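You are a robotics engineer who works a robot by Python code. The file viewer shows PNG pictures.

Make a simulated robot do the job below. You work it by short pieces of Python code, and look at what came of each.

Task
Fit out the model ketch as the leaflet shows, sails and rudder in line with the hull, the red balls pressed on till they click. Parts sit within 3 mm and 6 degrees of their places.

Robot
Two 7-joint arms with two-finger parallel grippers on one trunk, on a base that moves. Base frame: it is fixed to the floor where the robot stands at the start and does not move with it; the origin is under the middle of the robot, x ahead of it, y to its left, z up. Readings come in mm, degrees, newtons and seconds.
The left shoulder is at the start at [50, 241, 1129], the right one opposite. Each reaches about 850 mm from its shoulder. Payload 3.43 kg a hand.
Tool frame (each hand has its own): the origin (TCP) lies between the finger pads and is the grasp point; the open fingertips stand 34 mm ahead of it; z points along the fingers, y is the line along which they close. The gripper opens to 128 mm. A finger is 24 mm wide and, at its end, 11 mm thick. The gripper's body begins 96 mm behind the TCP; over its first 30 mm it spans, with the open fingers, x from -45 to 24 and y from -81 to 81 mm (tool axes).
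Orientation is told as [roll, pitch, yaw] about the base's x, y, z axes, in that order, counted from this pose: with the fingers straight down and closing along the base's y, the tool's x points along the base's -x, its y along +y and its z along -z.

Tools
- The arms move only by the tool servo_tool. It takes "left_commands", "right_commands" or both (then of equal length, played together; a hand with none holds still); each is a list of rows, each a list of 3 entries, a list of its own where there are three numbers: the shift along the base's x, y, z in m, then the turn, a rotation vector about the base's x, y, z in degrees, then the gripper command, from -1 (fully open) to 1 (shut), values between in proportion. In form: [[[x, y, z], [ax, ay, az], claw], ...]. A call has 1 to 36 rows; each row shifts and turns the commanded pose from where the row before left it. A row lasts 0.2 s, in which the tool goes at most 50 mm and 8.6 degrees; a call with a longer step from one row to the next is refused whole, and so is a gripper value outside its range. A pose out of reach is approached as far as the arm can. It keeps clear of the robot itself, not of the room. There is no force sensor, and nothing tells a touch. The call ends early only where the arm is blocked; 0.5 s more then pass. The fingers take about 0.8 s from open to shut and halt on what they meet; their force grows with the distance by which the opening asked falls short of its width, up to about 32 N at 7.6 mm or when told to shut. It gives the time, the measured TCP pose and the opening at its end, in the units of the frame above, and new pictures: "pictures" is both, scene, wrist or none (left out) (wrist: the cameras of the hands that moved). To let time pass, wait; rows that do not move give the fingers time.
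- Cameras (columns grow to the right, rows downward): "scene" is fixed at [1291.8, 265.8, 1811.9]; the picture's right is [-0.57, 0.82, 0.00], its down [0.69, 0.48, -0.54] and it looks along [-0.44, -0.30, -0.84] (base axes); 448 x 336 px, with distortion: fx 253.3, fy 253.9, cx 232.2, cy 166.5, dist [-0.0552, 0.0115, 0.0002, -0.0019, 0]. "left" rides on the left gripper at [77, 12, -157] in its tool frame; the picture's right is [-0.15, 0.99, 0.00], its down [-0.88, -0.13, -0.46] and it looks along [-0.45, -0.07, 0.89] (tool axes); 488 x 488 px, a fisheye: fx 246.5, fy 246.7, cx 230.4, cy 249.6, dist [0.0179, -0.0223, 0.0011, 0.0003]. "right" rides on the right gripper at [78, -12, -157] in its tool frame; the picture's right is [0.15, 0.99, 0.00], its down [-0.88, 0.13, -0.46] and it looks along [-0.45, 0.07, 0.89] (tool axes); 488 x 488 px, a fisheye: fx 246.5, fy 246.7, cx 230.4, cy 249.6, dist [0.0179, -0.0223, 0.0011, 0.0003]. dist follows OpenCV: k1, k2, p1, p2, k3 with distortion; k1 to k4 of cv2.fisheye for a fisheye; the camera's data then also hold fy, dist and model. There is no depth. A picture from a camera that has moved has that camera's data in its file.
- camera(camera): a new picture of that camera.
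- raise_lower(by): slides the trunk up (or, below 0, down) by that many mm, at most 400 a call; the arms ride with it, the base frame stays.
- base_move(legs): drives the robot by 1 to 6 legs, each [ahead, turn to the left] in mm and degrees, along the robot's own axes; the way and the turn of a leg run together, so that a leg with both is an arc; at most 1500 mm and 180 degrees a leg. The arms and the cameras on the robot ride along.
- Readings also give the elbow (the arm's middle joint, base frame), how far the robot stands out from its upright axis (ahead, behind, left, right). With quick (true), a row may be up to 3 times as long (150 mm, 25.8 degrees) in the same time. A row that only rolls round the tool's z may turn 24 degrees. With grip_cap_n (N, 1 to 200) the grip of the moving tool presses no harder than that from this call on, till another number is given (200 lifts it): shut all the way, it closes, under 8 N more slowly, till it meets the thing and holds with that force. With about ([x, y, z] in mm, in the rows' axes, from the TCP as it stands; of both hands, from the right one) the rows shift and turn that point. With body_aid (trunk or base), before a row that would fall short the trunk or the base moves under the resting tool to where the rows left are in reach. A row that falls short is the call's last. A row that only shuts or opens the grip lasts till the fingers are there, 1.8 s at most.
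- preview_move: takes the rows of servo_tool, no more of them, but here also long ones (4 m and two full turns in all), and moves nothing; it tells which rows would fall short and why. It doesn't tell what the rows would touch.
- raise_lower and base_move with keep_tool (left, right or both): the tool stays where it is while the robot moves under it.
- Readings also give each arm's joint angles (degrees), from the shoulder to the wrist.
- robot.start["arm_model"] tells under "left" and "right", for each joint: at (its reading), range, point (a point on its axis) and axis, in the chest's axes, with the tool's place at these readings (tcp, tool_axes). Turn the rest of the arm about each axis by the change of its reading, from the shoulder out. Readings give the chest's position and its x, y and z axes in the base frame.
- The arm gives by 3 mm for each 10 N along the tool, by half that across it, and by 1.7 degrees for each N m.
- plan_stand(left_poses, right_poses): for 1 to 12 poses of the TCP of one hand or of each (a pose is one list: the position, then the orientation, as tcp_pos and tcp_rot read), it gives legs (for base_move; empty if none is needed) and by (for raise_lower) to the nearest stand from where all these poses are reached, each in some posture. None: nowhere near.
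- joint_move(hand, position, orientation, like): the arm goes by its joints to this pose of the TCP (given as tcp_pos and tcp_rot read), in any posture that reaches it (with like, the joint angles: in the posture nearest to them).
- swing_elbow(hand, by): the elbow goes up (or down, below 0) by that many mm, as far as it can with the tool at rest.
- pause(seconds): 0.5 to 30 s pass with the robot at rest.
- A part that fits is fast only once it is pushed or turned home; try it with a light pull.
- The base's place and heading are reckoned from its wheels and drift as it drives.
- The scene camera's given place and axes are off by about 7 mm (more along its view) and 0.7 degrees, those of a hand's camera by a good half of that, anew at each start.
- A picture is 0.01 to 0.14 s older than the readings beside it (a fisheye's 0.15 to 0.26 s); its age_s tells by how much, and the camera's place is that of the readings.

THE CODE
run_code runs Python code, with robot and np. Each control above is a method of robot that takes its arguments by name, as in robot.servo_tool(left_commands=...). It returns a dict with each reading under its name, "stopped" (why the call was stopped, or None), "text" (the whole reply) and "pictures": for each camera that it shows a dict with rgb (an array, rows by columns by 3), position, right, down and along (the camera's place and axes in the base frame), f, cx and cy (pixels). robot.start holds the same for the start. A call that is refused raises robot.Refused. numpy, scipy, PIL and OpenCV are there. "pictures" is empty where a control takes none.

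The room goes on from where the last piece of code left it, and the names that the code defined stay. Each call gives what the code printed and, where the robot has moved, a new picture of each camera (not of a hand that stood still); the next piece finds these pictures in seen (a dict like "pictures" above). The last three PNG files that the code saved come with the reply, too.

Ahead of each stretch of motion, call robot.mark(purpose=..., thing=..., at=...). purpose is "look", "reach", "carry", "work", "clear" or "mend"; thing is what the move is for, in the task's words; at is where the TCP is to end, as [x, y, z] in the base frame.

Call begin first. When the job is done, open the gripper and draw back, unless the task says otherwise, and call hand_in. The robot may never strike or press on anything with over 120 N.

Request:
begin()

```text
The code runs in /workdir/runs/start0.
time_s: 0.0
left_tcp_pos: [302.1, 44.0, 1181.5]
left_tcp_rot: [0.1, -0.1, 0.1]
left_finger_gap: 128.0
left_joint angles: [118.3, 16.2, -65.0, 97.8, -55.2, 115.1, -84.2]
left_elbow: [315.3, 311.2, 1279.9]
right_tcp_pos: [255.8, -164.9, 1172.7]
right_tcp_rot: [0.0, 0.0, 0.0]
right_finger_gap: 128.1
right_joint angles: [-10.7, 141.0, 59.5, 116.2, -28.3, 93.3, -118.3]
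right_elbow: [106.9, -423.8, 1374.6]
trunk travel left (down, up): [-300.0, 101.0]
robot x, y, heading: [1.2, -2.7, 0.2]
stands out: [376.0, 280.0, 374.0, 493.0]
chest position: [-0.6, -0.5, 1129.5]
chest axes: [[1.0, 0.0, 0.0], [0.0, 1.0, 0.0], [0.0, 0.0, 1.0]]
at 0 s; pictures: scene, right, left
```

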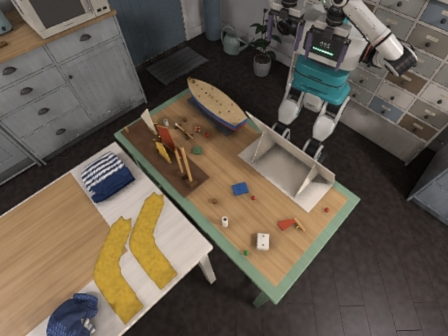

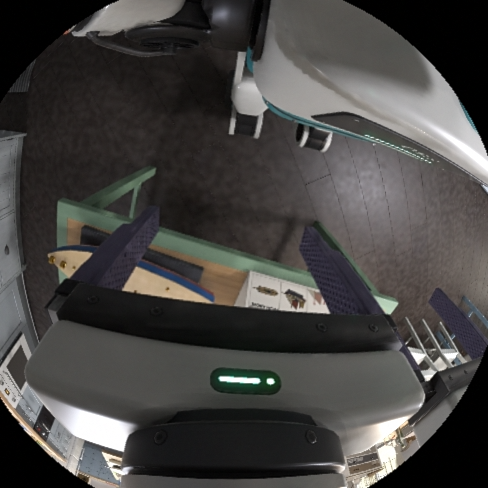

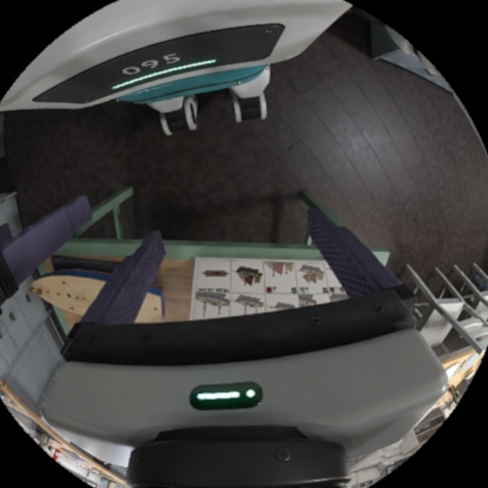

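```python
from PIL import Image
import cv2, json
print(robot.start.keys())
for k,v in robot.start['pictures'].items():
    print(k,{a:b for a,b in v.items() if a!='rgb'})
print(robot.start['arm_model'])
P=robot.start['pictures']
def up(img,box,s,name):
    im=Image.fromarray(img).crop(box)
    im=im.resize((int(im.width*s),int(im.height*s)),Image.LANCZOS); im.save(name); return im
up(P['scene']['rgb'],(105,65,375,315),4.5,'s.png')
up(P['left']['rgb'],(170,240,370,330),6,'l.png')
up(P['right']['rgb'],(40,200,380,330),4,'r.png')
```

```text
dict_keys(['stopped', 'text', 'time_s', 'left_tcp_pos', 'left_tcp_rot', 'left_finger_gap', 'left_joint angles', 'left_elbow', 'right_tcp_pos', 'right_tcp_rot', 'right_finger_gap', 'right_joint angles', 'right_elbow', 'trunk travel left (down, up)', 'robot x, y, heading', 'stands out', 'chest position', 'chest axes', 'pictures', 'arm_model'])
scene {'position': array([1291.8,  265.8, 1811.9]), 'right': array([-0.5657,  0.8246,  0.    ]), 'down': array([ 0.6945,  0.4765, -0.5391]), 'along': array([-0.4445, -0.305 , -0.8423]), 'f': 253.3, 'cx': 232.2, 'cy': 166.5, 'fy': 253.9, 'dist': array([-0.0552,  0.0115,  0.0002, -0.0019,  0.    ]), 'model': 'radial', 'age_s': 0.082}
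right {'position': array([ 178.6, -175.9, 1330. ]), 'right': array([-1.458e-01,  9.893e-01,  4.000e-04]), 'down': array([0.8808, 0.1297, 0.4553]), 'along': array([ 0.4505,  0.0667, -0.8903]), 'f': 246.5, 'cx': 230.4, 'cy': 249.6, 'fy': 246.7, 'dist': array([ 0.0179, -0.0223,  0.0011,  0.0003]), 'model': 'fisheye', 'age_s': 0.217}
left {'position': array([ 224.2,   54.9, 1338.5]), 'right': array([ 1.460e-01,  9.892e-01, -4.000e-04]), 'down': array([ 0.8792, -0.1295,  0.4583]), 'along': array([ 0.4535, -0.0673, -0.8887]), 'f': 246.5, 'cx': 230.4, 'cy': 249.6, 'fy': 246.7, 'dist': array([ 0.0179, -0.0223,  0.0011,  0.0003]), 'model': 'fisheye', 'age_s': 0.182}
{'left': {'at': [118.26, 16.23, -65.02, 97.85, -55.21, 115.13, -84.16], 'range': [[-66.0, 170.0], [-23.0, 147.0], [-147.0, 147.0], [2.0, 144.0], [-164.0, 164.0], [-115.0, 115.0], [-172.0, 172.0]], 'point': [[50.0, 176.8, 0.0], [50.0, 241.2, 0.0], [128.7, 267.1, 42.3], [312.6, 310.4, 150.7], [320.6, 227.1, 201.9], [301.7, 43.4, 288.6], [301.8, 43.4, 233.6]], 'axis': [[0.0, -1.0, 0.0], [-0.4734, 0.0, 0.8808], [-0.8458, -0.2794, -0.4546], [0.5331, -0.4054, -0.7426], [0.0925, 0.9004, -0.4252], [0.9948, -0.1016, 0.0012], [-0.0012, 0.0007, 1.0]], 'slides': [False, False, False, False, False, False, False], 'tcp': [302.0, 43.2, 52.6], 'tool_axes': [[-1.0, -0.0002, -0.0012], [-0.0001, 1.0, -0.0007], [0.0012, -0.0007, -1.0]]}, 'right': {'at': [-10.69, 140.99, 59.54, 116.2, -28.28, 93.25, -118.33], 'range': [[-66.0, 170.0], [-23.0, 147.0], [-147.0, 147.0], [2.0, 144.0], [-164.0, 164.0], [-115.0, 115.0], [-172.0, 172.0]], 'point': [[50.0, -176.7, 0.0], [50.0, -241.1, 0.0], [63.4, -299.7, 71.0], [106.7, -422.9, 245.5], [160.0, -343.9, 268.5], [256.6, -164.6, 280.2], [256.6, -164.6, 225.2]], 'axis': [[0.0, -1.0, 0.0], [-0.9826, 0.0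, 0.1855], [0.1441, -0.6295, 0.7635], [-0.7878, 0.3939, 0.4735], [0.4736, 0.8789, 0.057], [-0.8803, 0.4744, 0.0004], [-0.0003, 0.0004, -1.0]], 'slides': [False, False, False, False, False, False, False], 'tcp': [256.6, -164.5, 44.2], 'tool_axes': [[-1.0, -0.0002, 0.0003], [-0.0002, 1.0, 0.0004], [-0.0003, 0.0004, -1.0]]}}
at 0 s; pictures: s.png, l.png, r.png
```

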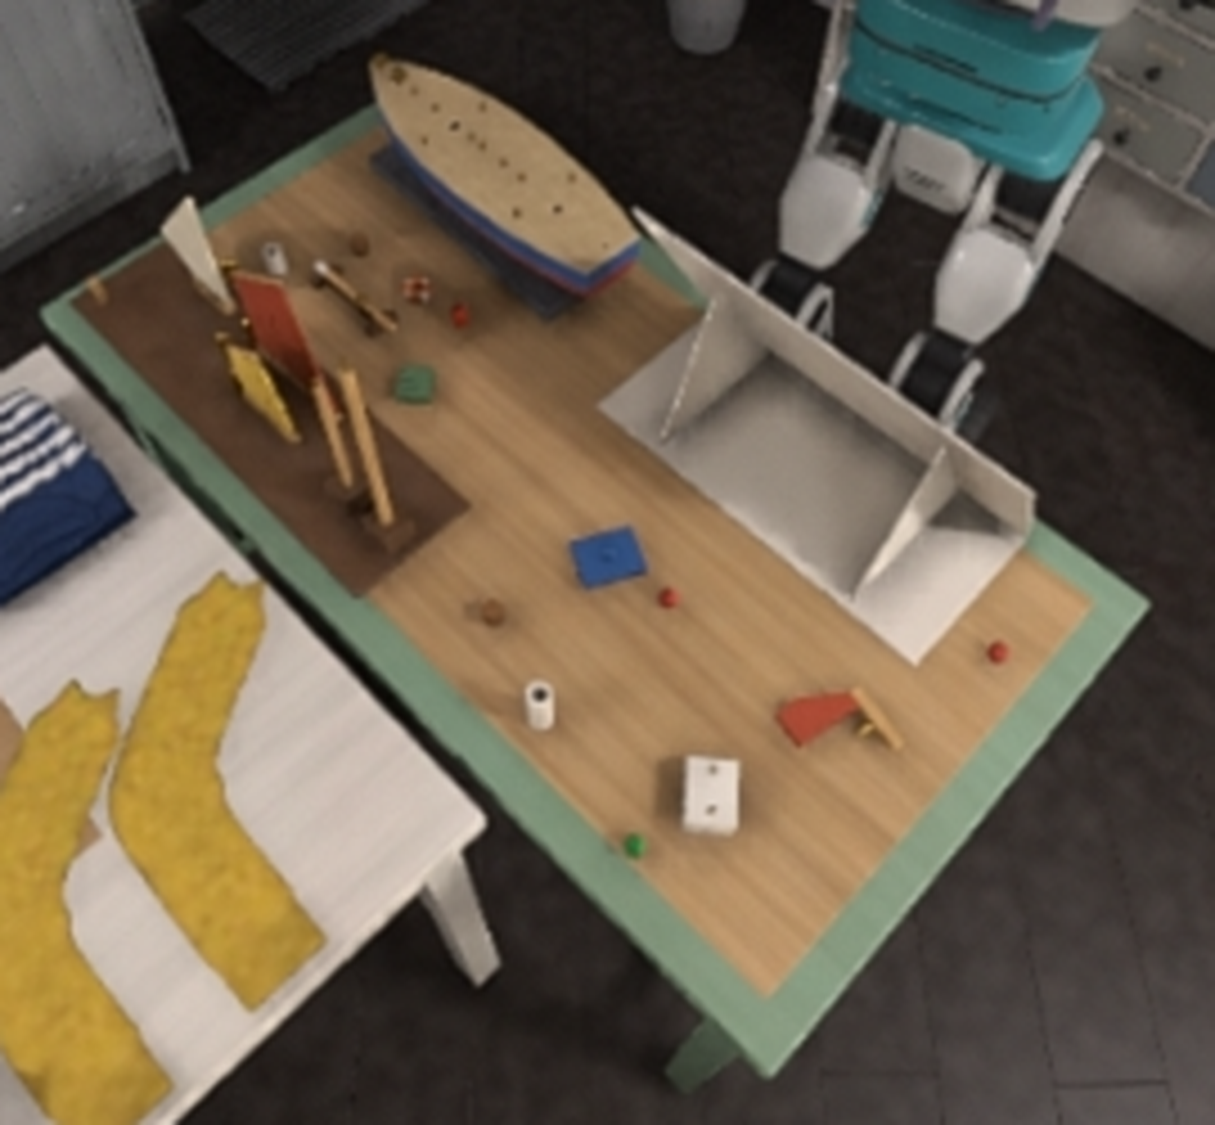

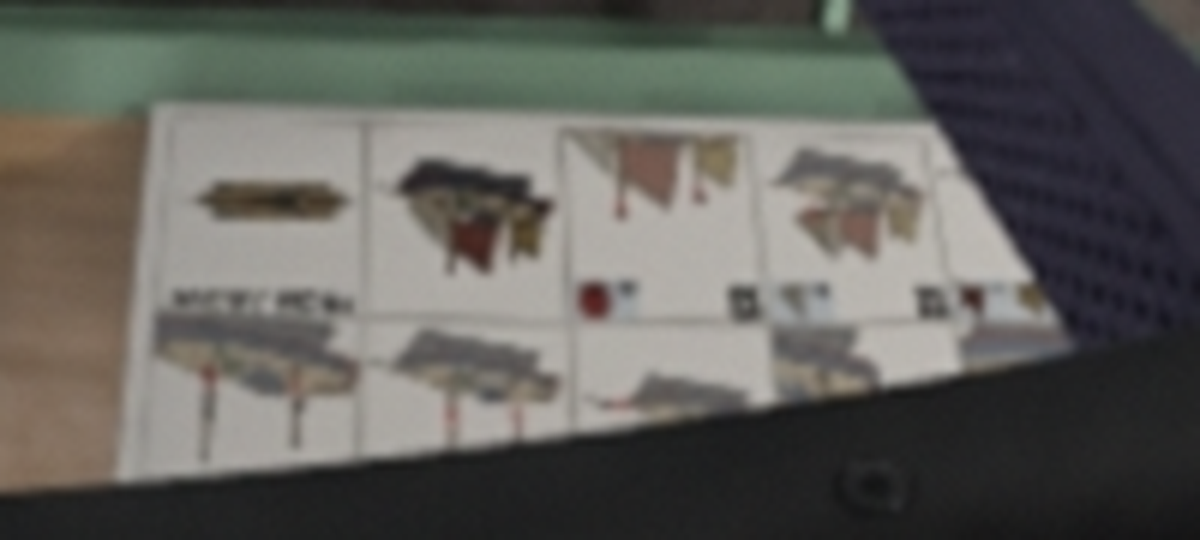

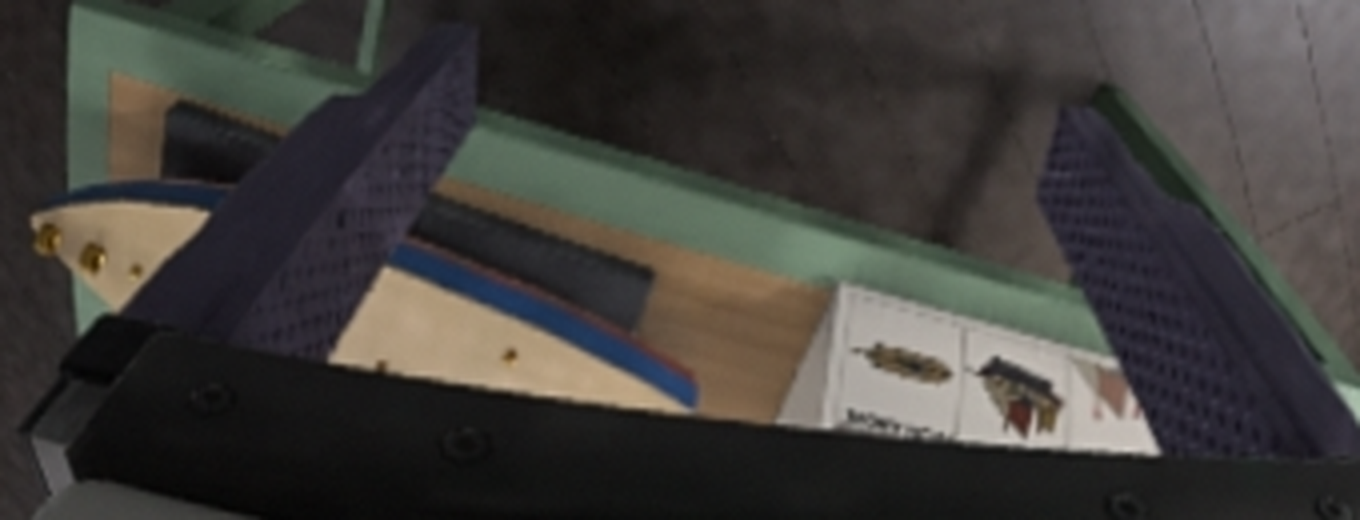

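```python
src = r'''
import numpy as np, cv2, pickle, os
from PIL import Image, ImageDraw
from scipy.spatial.transform import Rotation as Rot
from scipy.optimize import least_squares
def camR(c): 
    M=np.array([c['right'],c['down'],c['along']],float).T
    u,s,vt=np.linalg.svd(M); return u@vt
def Kmat(c): return np.array([[c['f'],0,c['cx']],[0,c['fy'],c['cy']],[0,0,1.]])
def ray(c,uv):
    uv=np.array(uv,float).reshape(-1,2)
    if c['model']=='fisheye':
        xd=(uv[:,0]-c['cx'])/c['f']; yd=(uv[:,1]-c['cy'])/c['fy']
        rd=np.hypot(xd,yd)+1e-12; k=c['dist']; th=rd.copy()
        for i in range(15):
            t2=th*th
            f=th*(1+k[0]*t2+k[1]*t2**2+k[2]*t2**3+k[3]*t2**4)-rd
            d=1+3*k[0]*t2+5*k[1]*t2**2+7*k[2]*t2**3+9*k[3]*t2**4
            th-=f/d
        v=np.c_[np.sin(th)*xd/rd,np.sin(th)*yd/rd,np.cos(th)]
    else:
        p=cv2.undistortPoints(uv.reshape(-1,1,2),Kmat(c),np.array(c['dist'],float)).reshape(-1,2)
        v=np.c_[p,np.ones(len(p))]; v/=np.linalg.norm(v,axis=1)[:,None]
    v=v@camR(c).T
    return v[0] if len(v)==1 else v
def proj(c,X):
    X=np.array(X,float); one=X.ndim==1
    p=(X.reshape(-1,3)-c['position'])@camR(c)
    if c['model']=='fisheye':
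        r=np.hypot(p[:,0],p[:,1])+1e-12; th=np.arctan2(r,p[:,2]); k=c['dist']; t2=th*th
        rd=th*(1+k[0]*t2+k[1]*t2**2+k[2]*t2**3+k[3]*t2**4)
        o=np.c_[c['cx']+c['f']*rd*p[:,0]/r,c['cy']+c['fy']*rd*p[:,1]/r]
    else:
        x=p[:,0]/p[:,2]; y=p[:,1]/p[:,2]; k1,k2,p1,p2,k3=c['dist']; r2=x*x+y*y
        s=1+k1*r2+k2*r2**2+k3*r2**3
        o=np.c_[c['cx']+c['f']*(x*s+2*p1*x*y+p2*(r2+2*x*x)),c['cy']+c['fy']*(y*s+p1*(r2+2*y*y)+2*p2*x*y)]
    return o[0] if one else o
def onz(c,uv,z):
    v=ray(c,uv); p=np.array(c['position'],float)
    if v.ndim==1: return p+v*(z-p[2])/v[2]
    return p+v*((z-p[2])/v[:,2])[:,None]
def tri(obs,verbose=False):
    A=np.zeros((3,3)); b=np.zeros(3)
    for c,uv in obs:
        v=ray(c,uv); M=np.eye(3)-np.outer(v,v); A+=M; b+=M@c['position']
    X=np.linalg.solve(A,b)
    r=least_squares(lambda X:np.concatenate([proj(c,X)-uv for c,uv in obs]),X)
    if verbose: print(np.round(r.x,1),'res',np.round(r.fun,1))
    return r.x
R0=np.diag([-1.,1,-1])
def rpy2R(r): return Rot.from_euler('xyz',r,degrees=True).as_matrix()@R0
def R2rpy(R): return Rot.from_matrix(R@R0.T).as_euler('xyz',degrees=True)
def zoom(c,box,s,name=None,grid=10,marks=None):
    img=c['rgb'] if isinstance(c,dict) else c
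    x0,y0,x1,y1=box
    im=Image.fromarray(img).crop(box).resize((int((x1-x0)*s),int((y1-y0)*s)),Image.BICUBIC)
    d=ImageDraw.Draw(im)
    if grid:
        for x in range((x0//grid+1)*grid,x1,grid):
            X=(x-x0+.5)*s; d.line([X,0,X,6],fill=(0,255,255)); d.text((X+2,6),str(x),fill=(0,255,255))
        for y in range((y0//grid+1)*grid,y1,grid):
            Y=(y-y0+.5)*s; d.line([0,Y,6,Y],fill=(0,255,255)); d.text((8,Y-5),str(y),fill=(0,255,255))
    if marks is not None:
        for m in marks:
            X=(m[0]-x0+.5)*s; Y=(m[1]-y0+.5)*s
            d.line([X-4,Y,X+4,Y],fill=(0,255,0)); d.line([X,Y-4,X,Y+4],fill=(0,255,0))
    if name: im.save(name)
    return im
def warp(c,O,U,V,w,h):
    # plane picture: pixel (i,j) <- O+i*U+j*V
    i,j=np.meshgrid(np.arange(w),np.arange(h))
    X=np.array(O,float)+i.reshape(-1,1)*np.array(U,float)+j.reshape(-1,1)*np.array(V,float)
    uv=proj(c,X).astype(np.float32)
    return cv2.remap(c['rgb'],uv[:,0].reshape(h,w),uv[:,1].reshape(h,w),cv2.INTER_CUBIC)
def top(c,z,xr,yr,s,name=None,grid=20,marks=None):
    # view from above: up=+x, left=+y
    w=int((yr[1]-yr[0])*s); h=int((xr[1]-xr[0])*s)
    im=Image.fromarray(warp(c,[xr[1],yr[1],z],[0,-1/s,0],[-1/s,0,0],w,h)); d=ImageDraw.Draw(im)
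    if grid:
        for y in range(int(np.ceil(yr[0]/grid))*grid,int(yr[1]),grid):
            X=(yr[1]-y)*s; d.line([X,0,X,8],fill=(0,255,255)); d.text((X+2,8),str(y),fill=(0,255,255))
        for x in range(int(np.ceil(xr[0]/grid))*grid,int(xr[1]),grid):
            Y=(xr[1]-x)*s; d.line([0,Y,8,Y],fill=(0,255,255)); d.text((10,Y-5),str(x),fill=(0,255,255))
    if marks is not None:
        for m in marks:
            X=(yr[1]-m[1])*s; Y=(xr[1]-m[0])*s
            d.line([X-5,Y,X+5,Y],fill=(0,255,0)); d.line([X,Y-5,X,Y+5],fill=(0,255,0))
    if name: im.save(name)
    return im
'''
open('geo.py','w').write(src); exec(src)
np.set_printoptions(suppress=True,precision=2,linewidth=150)
S,L,Rr=P['scene'],P['left'],P['right']
def sp(x,y): return (105+x/4.5-.5,65+y/4.5-.5)
def rp(x,y): return (40+x/4-.5,200+y/4-.5)
def lp(x,y): return (170+x/6-.5,240+y/6-.5)
tri([(S,sp(378,57)),(Rr,rp(30,217))],True) # bow
tri([(S,sp(638,243)),(Rr,rp(697,408))],True) # stern
tri([(S,sp(572,177)),(Rr,rp(510,355))],True) # pin
tri([(S,sp(1150,603)),(L,(390,252))],True) # table corner
tri([(Rr,rp(838,284)),(L,lp(153,103))],True) # leaflet bottom
for p in [(1150,603),(770,1075),(42,312)]:
    print(onz(S,sp(*p),750))
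zoom(L,(0,170,488,350),3,'l.png',grid=20)
```

```text
[ 470.5 -583.3  904.2] res [ 1.   1.2 -0.8  0.2]
[ 536.6 -162.3  893. ] res [ 1.   0.4 -0.5  0.1]
[ 506.5 -267.8  906.6] res [ 1.4  0.8 -0.7  0.2]
[573.6 466.1 799.8] res [ 0.2 -0.  -0.2  0. ]
[509.2 -78.9 787.8] res [-0.3  1.   0.1 -1. ]
[538.82 475.18 750.  ]
[1140.18  359.88  750.  ]
[ 923.37 -774.15  750.  ]
at 0 s; pictures: l.png
```

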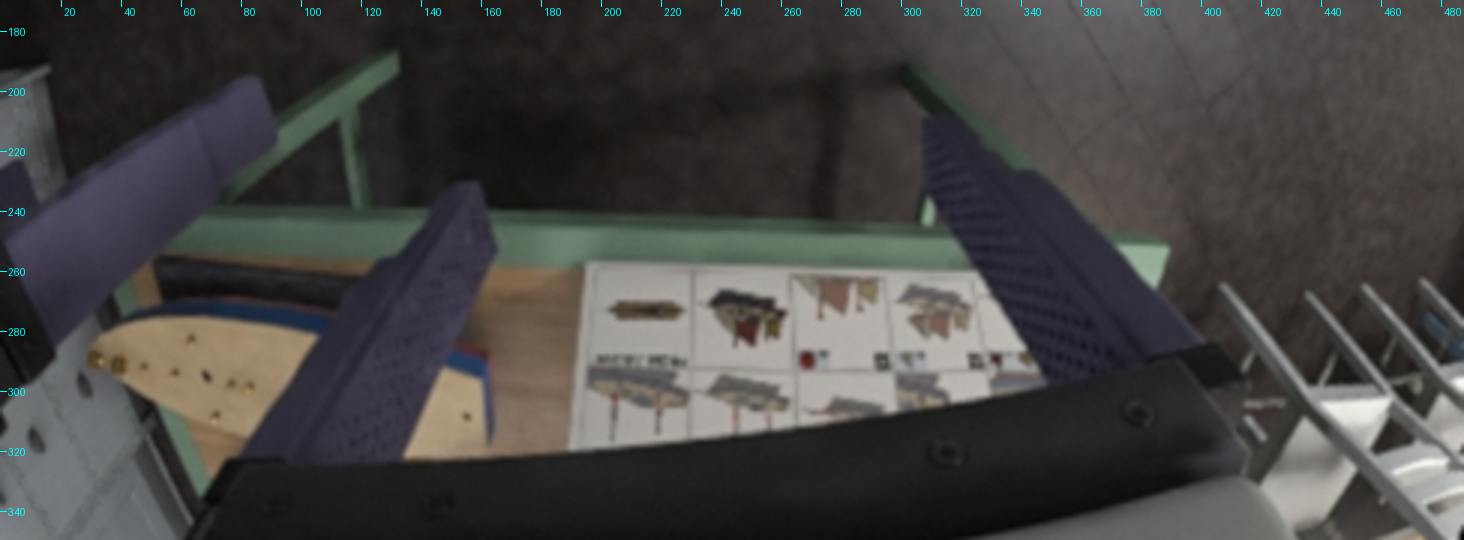

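```python
top(S,793,(350,1200),(-780,520),1.0,'s.png',grid=50)
for z in [950,1000,1020,1050]:
    print(z,onz(S,sp(635,207),z),onz(S,sp(1033,493),z))
print(onz(S,sp(1030,537),793),onz(S,sp(915,662),793),onz(S,sp(598,405),793))
print(onz(L,lp(153,103),793))
print(tri([(Rr,rp(778,422)),(L,lp(130,300))],True))
```

```text
950 [ 542.79 -171.16  950.  ] [635.46 310.64 950.  ]
1000 [ 586.24 -145.81 1000.  ] [ 673.54  308.04 1000.  ]
1020 [ 603.62 -135.67 1020.  ] [ 688.77  307.   1020.  ]
1050 [ 629.69 -120.46 1050.  ] [ 711.61  305.44 1050.  ]
[567.46 336.51 793.  ] [759.39 296.88 793.  ] [ 681.86 -121.67  793.  ]
[509.39 -78.49 793.  ]
[ 592.6 -104.   823. ] res [ 0.4 -1.3 -0.1  1.4]
[ 592.56 -104.03  823.01]
at 0 s; pictures: s.png
```

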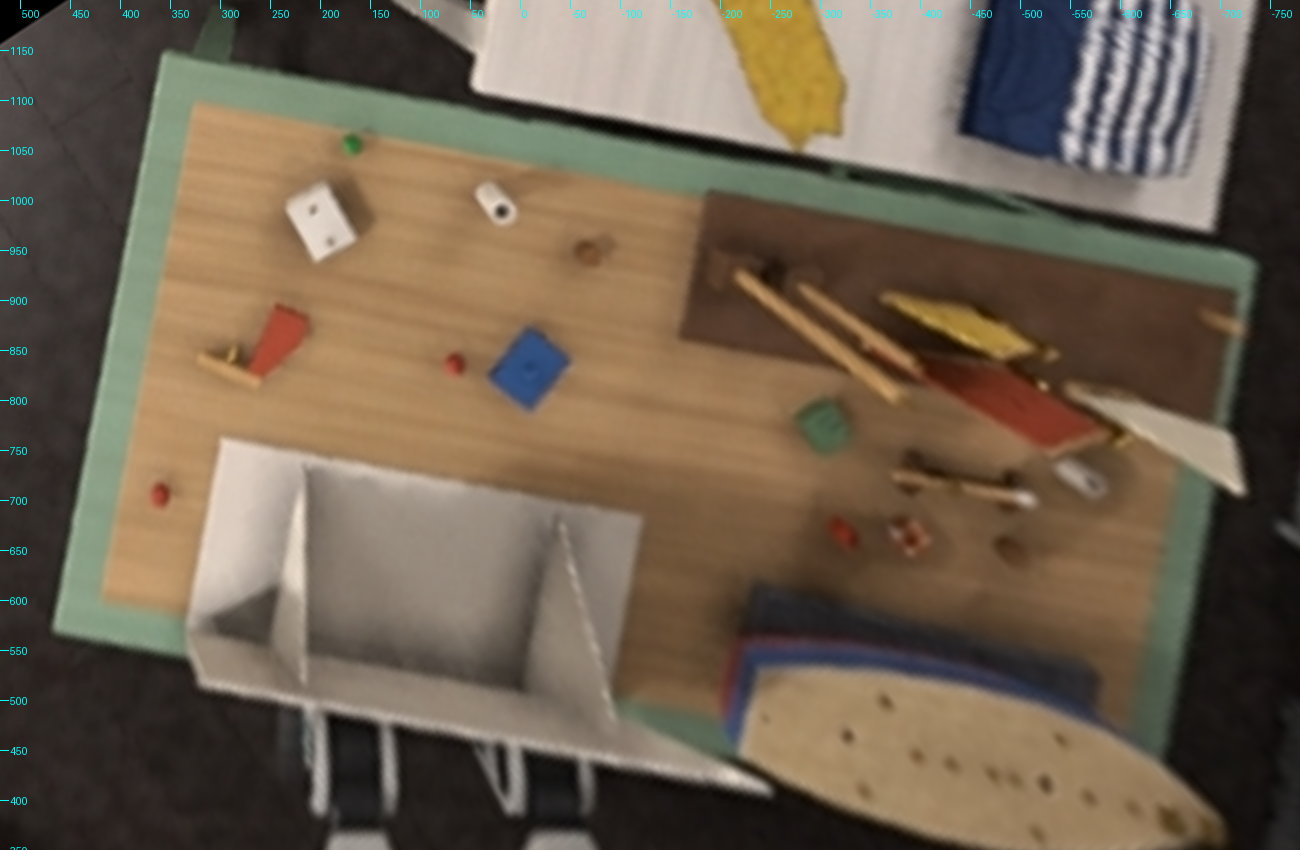

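```python
import time
def snap(cam,n=6):
    ims=[]
    for i in range(n):
        c=robot.camera(camera=cam)['pictures'][cam]; ims.append(c['rgb'].astype(np.float32))
    c=dict(c); c['f32']=np.mean(ims,0); c['rgb']=np.clip(c['f32']+.5,0,255).astype(np.uint8); c['sd']=np.std(ims,0).mean()
    return c
t=time.time()
S0=snap('scene',10); L0=snap('left',6); R0c=snap('right',6)
print(time.time()-t,S0['sd'],L0['sd'],R0c['sd'])
r=robot.camera(camera='scene'); print(r['text'])
zoom(S0,(110,95,230,205),10,'s.png')
zoom(S0,(200,170,340,270),9,'s2.png')
zoom(S0,(240,0,430,180),6,'s3.png')
```

```text
12.67591118812561 0.7097576 2.272137 1.4435865
taken
at 0 s; pictures: s.png, s2.png, s3.png
```

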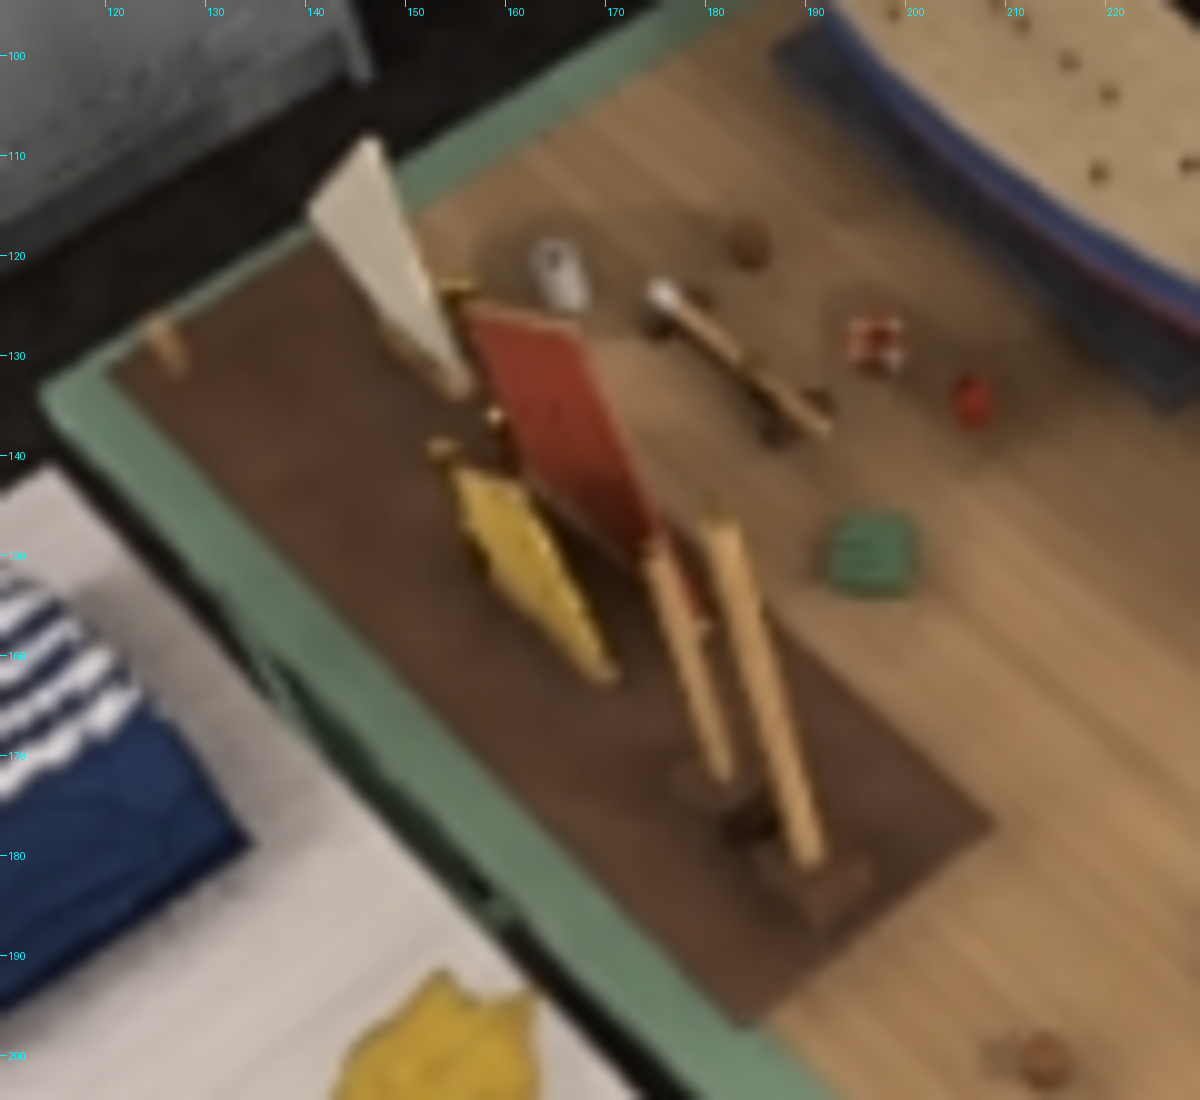

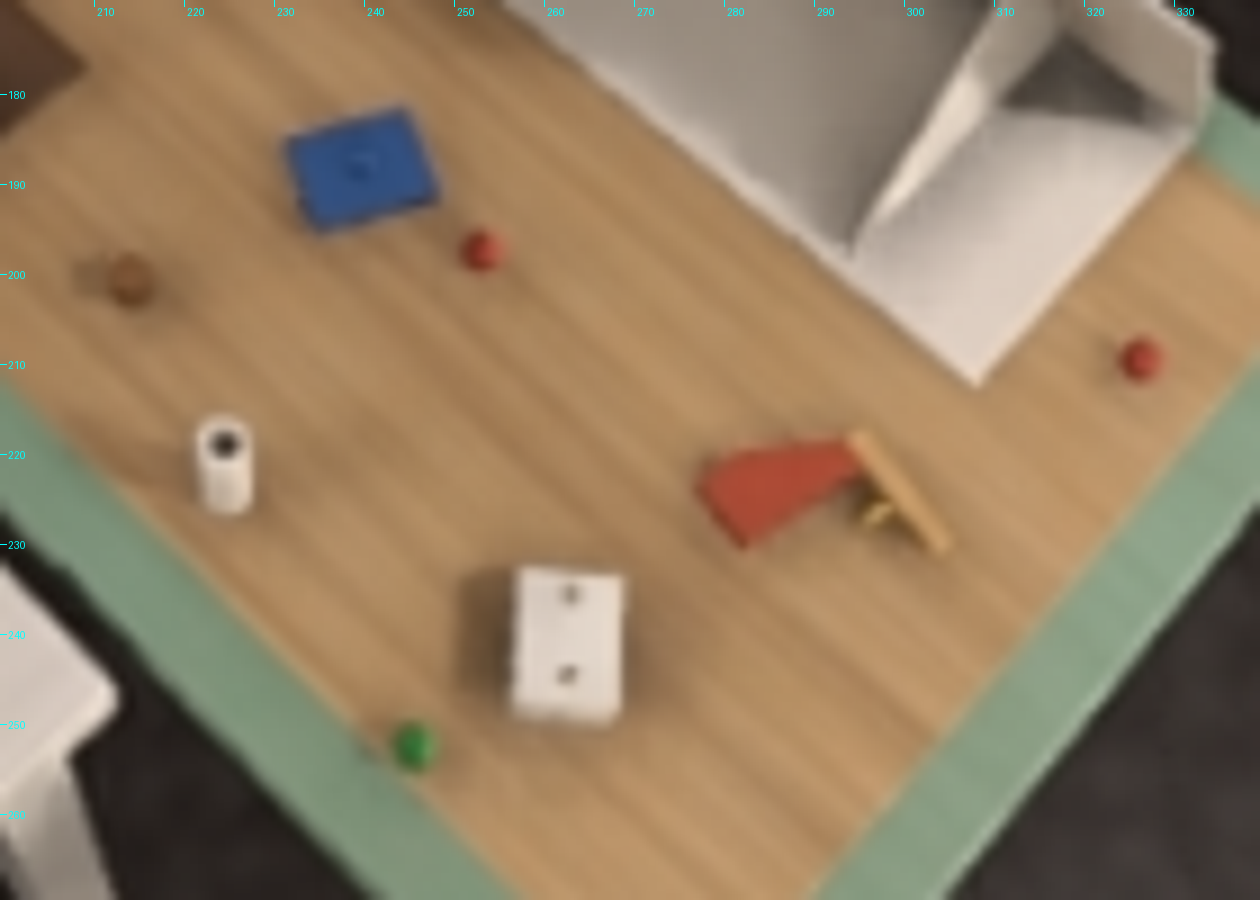

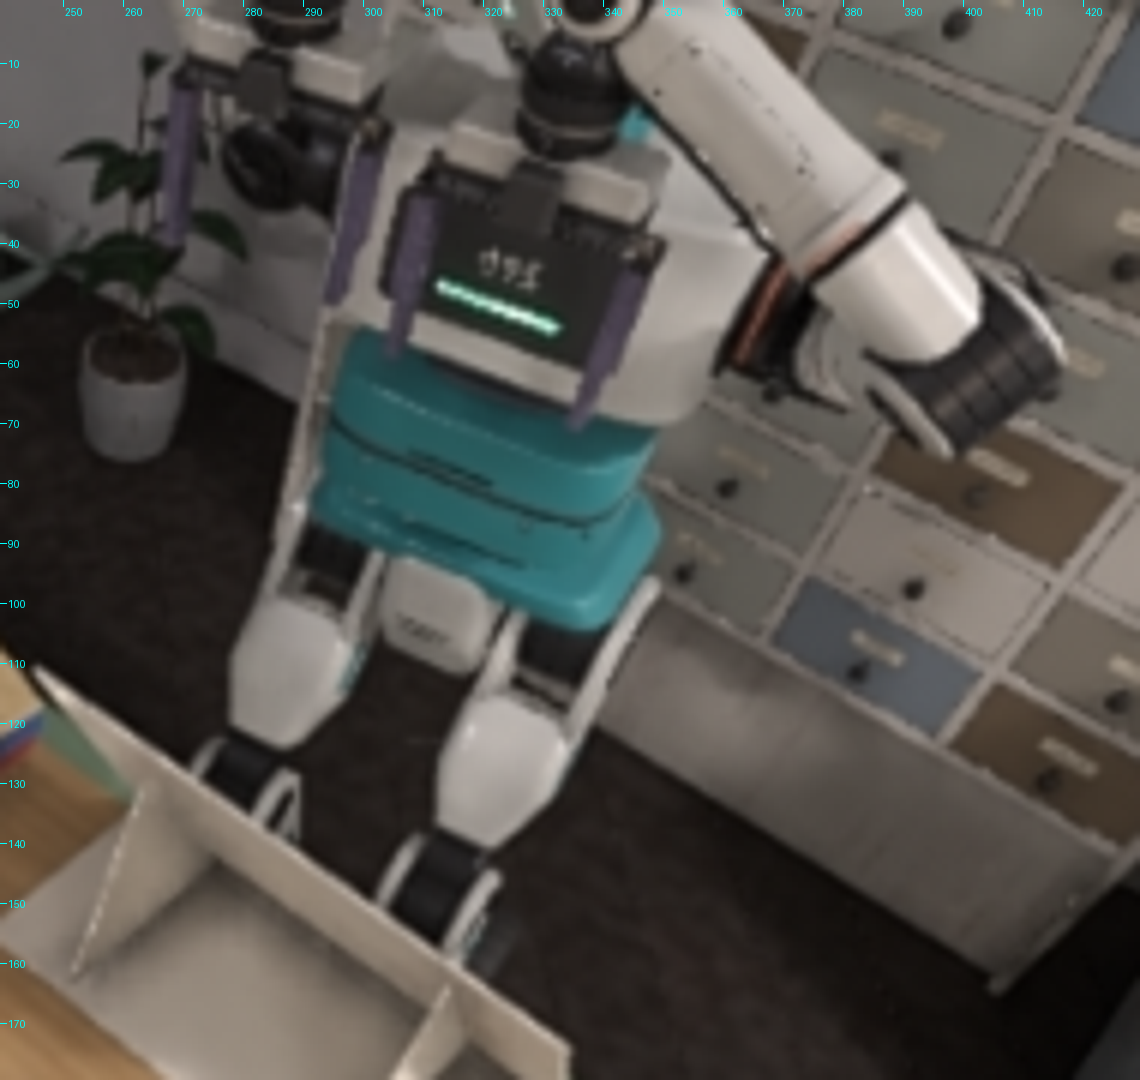

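```python
src2 = r'''
from scipy.spatial.transform import Slerp
AM=robot.start['arm_model']
ST={k:v for k,v in robot.start.items()}
GRIP={'left':-1.,'right':-1.}
CMD={}
LOG=[]
def upd(r):
    for k,v in r.items():
        if k not in('pictures',): ST[k]=v
    return r
def pose(h): return np.array(ST[h+'_tcp_pos'],float), rpy2R(ST[h+'_tcp_rot'])
def chest():
    return np.array(ST['chest position'],float), np.array(ST['chest axes'],float).T
def fk(h,q,ch=None,allp=False):
    m=AM[h]; R=np.eye(3); t=np.zeros(3); pts=[]
    for i in range(7):
        p=np.array(m['point'][i]); a=np.array(m['axis'][i]); a=a/np.linalg.norm(a)
        pts.append(R@p+t)
        Ri=Rot.from_rotvec(a*np.radians(q[i]-m['at'][i])).as_matrix()
        t=t+R@(p-Ri@p); R=R@Ri
    cp,cR=ch if ch is not None else chest()
    P=cp+cR@(R@np.array(m['tcp'])+t); RR=cR@R@np.array(m['tool_axes']).T
    if allp: return P,RR,np.array([cp+cR@p for p in pts])
    return P,RR
def ik(h,p,R,q0,ch=None,w=0.02):
    rg=np.array(AM[h]['range']); q0=np.clip(np.array(q0,float),rg[:,0]+1.01,rg[:,1]-1.01)
    def f(q):
        P,RR=fk(h,q,ch); return np.r_[P-p,Rot.from_matrix(RR@R.T).as_rotvec()*300,(q-q0)*w]
    r=least_squares(f,q0,bounds=(rg[:,0]+1,rg[:,1]-1))
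    return r.x,np.linalg.norm(r.fun[:6])
def gap2c(g): return float(np.clip(1-2*g/128.,-1,1))
def Rz(a): return Rot.from_euler('z',a,degrees=True).as_matrix()
def Ry(a): return Rot.from_euler('y',a,degrees=True).as_matrix()
def Rx(a): return Rot.from_euler('x',a,degrees=True).as_matrix()
def toolR(yaw,tilt=0,spin=0):
    # heading yaw, fingers tilted forward by tilt, spun about own axis
    return Rz(yaw)@Ry(-tilt)@R0@Rz(spin)
CAMOFF={'left':np.array([77,12,-157.]),'right':np.array([78,-12,-157.])}
def path(h,wps,step=40,astep=7,n=None,start=None,g0=None,ease=True):
    # wps: list of (pos,R,grip or None); one flowing path, eased at the ends
    p,R=start if start is not None else pose(h)
    g=GRIP[h] if g0 is None else g0
    Ps=[p];Rs=[R];Gs=[g];s=[0.]
    for w in wps:
        p1=np.array(w[0],float) if w[0] is not None else Ps[-1]; R1=w[1] if w[1] is not None else Rs[-1]
        g1=w[2] if len(w)>2 and w[2] is not None else Gs[-1]
        st=w[3] if len(w)>3 else step
        d=max(np.linalg.norm(p1-Ps[-1])/st,np.degrees(Rot.from_matrix(R1@Rs[-1].T).magnitude())/astep,1e-3)
        Ps.append(p1);Rs.append(R1);Gs.append(g1);s.append(s[-1]+d)
    s=np.array(s); Ps=np.array(Ps)
    N=n or max(1,int(np.ceil(s[-1]+(1.0 if ease and s[-1]>1 else 0))))
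    wts=np.ones(N)
    if ease and N>=3: wts[0]=.55; wts[-1]=.45
    u=np.cumsum(wts)/wts.sum()*s[-1]; u[-1]=s[-1]
    sl=Slerp(s,Rot.from_matrix(np.array(Rs)))
    rows=[]; pp=Ps[0]; Rp=Rs[0]
    for x in u:
        x=min(x,s[-1]); q=np.array([np.interp(x,s,Ps[:,i]) for i in range(3)]); Rq=sl(x).as_matrix()
        rows.append([((q-pp)/1000).tolist(),np.degrees(Rot.from_matrix(Rq@Rp.T).as_rotvec()).tolist(),float(np.interp(x,s,Gs))])
        pp=q;Rp=Rq
    return rows,(Ps[-1],Rs[-1],Gs[-1])
def show(r=None):
    for h in('left','right'):
        print(h,np.round(ST[h+'_tcp_pos'],1),np.round(ST[h+'_tcp_rot'],1),'gap',ST[h+'_finger_gap'],'q',ST[h+'_joint angles'],'el',ST[h+'_elbow'])
    print('t',ST['time_s'],'base',ST['robot x, y, heading'],'chest',ST['chest position'],'stopped',ST['stopped'])
def go(left=None,right=None,preview=False,quiet=False,step=40,astep=7,**kw):
    rs={};ends={}
    for h,w in(('left',left),('right',right)):
        if w is not None: rs[h],ends[h]=path(h,w,step,astep)
    N=max(len(v) for v in rs.values())
    for h,w in(('left',left),('right',right)):
        if w is not None and len(rs[h])<N: rs[h],ends[h]=path(h,w,step,astep,n=N)
    if preview:
        r=robot.preview_move(**{h+'_commands':v[:36] for h,v in rs.items()}); print(N,'rows:',r['text']); return r
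    for i in range(0,N,36):
        r=upd(robot.servo_tool(**{h+'_commands':v[i:i+36] for h,v in rs.items()},**kw))
        if r['stopped']: print('STOPPED',r['stopped']); break
    for h in rs:
        GRIP[h]=ends[h][2]; CMD[h]=ends[h][:2]
        p,R=pose(h)
        if not quiet: print(h,'rows',N,'err',np.round(p-ends[h][0],1),np.round(np.degrees(Rot.from_matrix(R@ends[h][1].T).as_rotvec()),1))
    if not quiet: show()
    return r
def grip(h,gap=None,c=None,**kw):
    c=gap2c(gap) if c is None else c
    r=upd(robot.servo_tool(**{h+'_commands':[[[0,0,0],[0,0,0],c]]},**kw)); GRIP[h]=c
    print(h,'gap',ST[h+'_finger_gap'],ST[h+'_tcp_pos'],r['stopped']); return r
PICS={}
def shot(cam,name,n=5):
    c=snap(cam,n); c.pop('f32') if n<8 else None
    c['cam']=cam; c['base']=list(ST['robot x, y, heading']); c['t']=ST['time_s']
    if cam!='scene': c['tcp'],c['R']=pose(cam); c['gap']=ST[cam+'_finger_gap']
    PICS[name]=c; pickle.dump(c,open('pic_'+name+'.pkl','wb')); return c
'''
open('mot.py','w').write(src2); exec(src2)
for h in('left','right'): print(fk(h,ST[h+'_joint angles'])[0],pose(h)[0])
TY=-10.5
ex=Rz(TY)@[1,0,0]; ey=Rz(TY)@[0,1,0]
Bc=np.array([614,116,926.]); Bn=-ex*0.89+np.array([0,0,.45]); Bu=ex*.45+np.array([0,0,.89])
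def fakecam(h,p,R):
    c=dict(P[h]); R00=rpy2R(robot.start[h+'_tcp_rot']); p0=np.array(robot.start[h+'_tcp_pos'])
    M=R@R00.T
    c['position']=p+M@(P[h]['position']-p0)
    for k in('right','down','along'): c[k]=M@P[h][k]
    return c
for d,tilt,du in[(240,72,0),(240,66,-20),(220,75,0),(260,70,0),(240,75,-30)]:
    R=toolR(TY,tilt); cp=Bc+Bn*d+Bu*du; p=cp-R@CAMOFF['left']
    c=fakecam('left',p,R)
    print(d,tilt,p,'tipdist',(p+R[:,2]*34-Bc)@Bn)
    print(proj(c,[Bc+a*210*ey+b*148*Bu for b in(1,-1) for a in(1,0,-1)]).round().tolist())
    print(ik('left',p,R,ST['left_joint angles']))
```

```text
[ 301.32   42.37 1182.44] [ 302.1   44.  1181.5]
[ 256.04 -165.31 1173.55] [ 255.8 -164.9 1172.7]
240 72 [ 572.    111.58 1058.72] tipdist 62.251065793572096
[[403.0, 212.0], [246.0, 230.0], [89.0, 254.0], [398.0, -14.0], [202.0, -35.0], [21.0, 43.0]]
(array([  94.39,   44.81,  -94.35,  125.61, -160.08,   70.26,  -93.53]), np.float64(0.02106867946037902))
240 66 [ 564.76  112.92 1022.69] tipdist 52.232081140300835
[[403.0, 247.0], [251.0, 270.0], [98.0, 287.0], [401.0, 18.0], [210.0, 2.0], [31.0, 73.0]]
(array([  92.79,   44.62,  -95.29,  125.25, -156.16,   70.22,  -94.69]), np.float64(0.020451678585257507))
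220 75 [ 588.    108.61 1058.74] tipdist 48.1012325826001
[[410.0, 208.0], [245.0, 227.0], [81.0, 252.0], [409.0, -26.0], [198.0, -54.0], [6.0, 36.0]]
(array([ 119.62,   35.94, -124.92,  122.69, -163.  ,   62.22,  -68.6 ]), np.float64(1.9091167501700619))
260 70 [ 555.24  114.69 1061.66] tipdist 78.5827289618859
[[396.0, 212.0], [246.0, 230.0], [96.0, 252.0], [389.0, -5.0], [205.0, -20.0], [34.0, 49.0]]
(array([  95.45,   46.02,  -93.1 ,  128.66, -156.09,   72.5 ,  -94.67]), np.float64(0.02072517078263386))
240 75 [ 557.22  114.32 1041.04] tipdist 67.9932325826001
[[397.0, 220.0], [247.0, 238.0], [96.0, 259.0], [405.0, -4.0], [204.0, -26.0], [19.0, 54.0]]
(array([ 127.32,   31.22, -134.39,  128.92, -163.  ,   65.32,  -57.98]), np.float64(10.510937356565176))
at 0 s; pictures: none, as the robot has not moved
```

```python
for h in('left','right'):
  for d,tilt,du in[(225,68,40),(215,66,-40)]:
    R=toolR(TY,tilt); cp=Bc+Bn*d+Bu*du; p=cp-R@CAMOFF[h]
    c=fakecam(h,p,R)
    print(h,d,tilt,p,'tipdist',(p+R[:,2]*34-Bc)@Bn)
    print(proj(c,[Bc+a*210*ey+b*148*Bu for b in(1,-1) for a in(1,0,-1)]).round().tolist())
    print(ik(h,p,R,ST[h+'_joint angles']))
    if h=='left': go(left=[(p,R)],preview=True)
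    else: go(left=[([400,330,1200],toolR(TY,20))],right=[(p,R)],preview=True)
```

```text
left 225 68 [ 604.11  105.63 1075.43] tipdist 40.430710572040894
[[417.0, 203.0], [245.0, 222.0], [73.0, 249.0], [394.0, -29.0], [199.0, -51.0], [19.0, 28.0]]
(array([  97.2 ,   41.38,  -91.62,  116.7 , -149.55,   66.87, -100.39]), np.float64(0.0175399381466116))
11 rows: every row is in reach
left 215 66 [577.79 110.51 993.64] tipdist 27.367081140300773
[[410.0, 270.0], [254.0, 296.0], [97.0, 310.0], [417.0, 29.0], [211.0, 8.0], [19.0, 87.0]]
(array([  89.89,   43.16,  -97.89,  121.84, -161.06,   67.61,  -92.58]), np.float64(0.021173405691193414))
11 rows: every row is in reach
right 225 68 [ 608.85  129.16 1076.36] tipdist 40.51454343845575
[[389.0, 248.0], [217.0, 221.0], [44.0, 202.0], [441.0, 27.0], [262.0, -51.0], [67.0, -29.0]]
(array([ -65.  ,  146.  ,   75.71,  119.14, -140.93,   63.58,  -80.31]), np.float64(224.5164285072148))
13 rows: right hand would fall short: row 3, 4, 5, 6, 7, 8, 9, 10, 11, 12, 13 (row 3: joint 2 at its end (1 is at the shoulder); short by 6.0 mm and 1.0 degrees; no clear posture reaches the last pose from here; it does with the tool turned by [6.0, 10.0, 10.0] degrees about the base axes; with body_aid the robot looks for a place from which the rows are in reach)
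right 215 66 [582.56 134.03 994.55] tipdist 27.41618098390248
[[365.0, 309.0], [207.0, 296.0], [51.0, 269.0], [442.0, 86.0], [250.0, 7.0], [44.0, 28.0]]
(array([ -65.  ,  146.  ,   68.76,  123.15, -142.94,   61.51,  -73.21]), np.float64(236.9788291235476))
13 rows: right hand would fall short: row 4, 5, 6, 7, 8, 9, 10, 11, 12, 13 (row 4: joint 2 at its end (1 is at the shoulder); short by 41.0 mm and 6.0 degrees; no clear posture reaches the last pose from here; it does with the tool turned by [6.0, 10.0, 10.0] degrees about the base axes; with body_aid the robot looks for a place from which the rows are in reach)
at 0 s; pictures: scene
```

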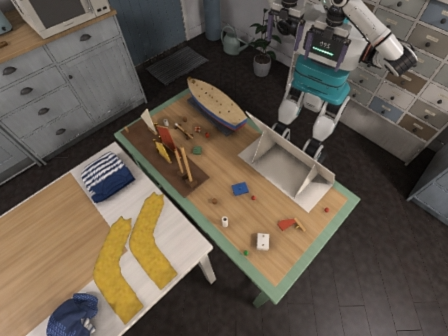

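```python
R=toolR(TY,68); cp=Bc+Bn*235+Bu*30; pl=cp-R@CAMOFF['left']
Rr_=toolR(TY,42); pr=np.array([560,-390,1125.])
r=go(left=[(pl,R)],right=[(pr,Rr_)],preview=True)
if 'short' not in r['text']:
    robot.mark(purpose='look',thing='leaflet and hull',at=pl.tolist())
    go(left=[(pl,R)],right=[(pr,Rr_)])
    c=shot('left','leaf1',10); c2=shot('right','hull1',6)
    Image.fromarray(warp(c,Bc+ey*230+Bu*170,-ey/3,-Bu/3,1380,1020)).save('l.png')
    Image.fromarray(c2['rgb'][::-1,::-1]).resize((1220,1220),Image.BICUBIC).save('r.png')
```

```text
11 rows: every row is in reach
left rows 11 err [-1.7  0.7 -1.5] [ 0.1 -0.2  0.1]
right rows 11 err [-1.1 -0.9 -0.7] [-0.1  0.1  0.1]
left [ 589.2  108.8 1069.5] [  0.4 -68.2 -10.8] gap 128.0 q [105.9, 41.8, -102.2, 120.2, -149.7, 65.2, -92.3] el [282.0, 431.5, 1191.0]
right [ 558.9 -390.9 1124.3] [ -0.2 -41.9 -10.3] gap 128.1 q [-25.1, 121.9, 38.3, 102.7, -89.9, 61.6, -132.0] el [140.0, -497.1, 1281.5]
t 2.7 base [1.2, -2.7, 0.2] chest [-0.7, -0.5, 1129.3] stopped None
at 3 s; pictures: scene, right, left, l.png, r.png
```

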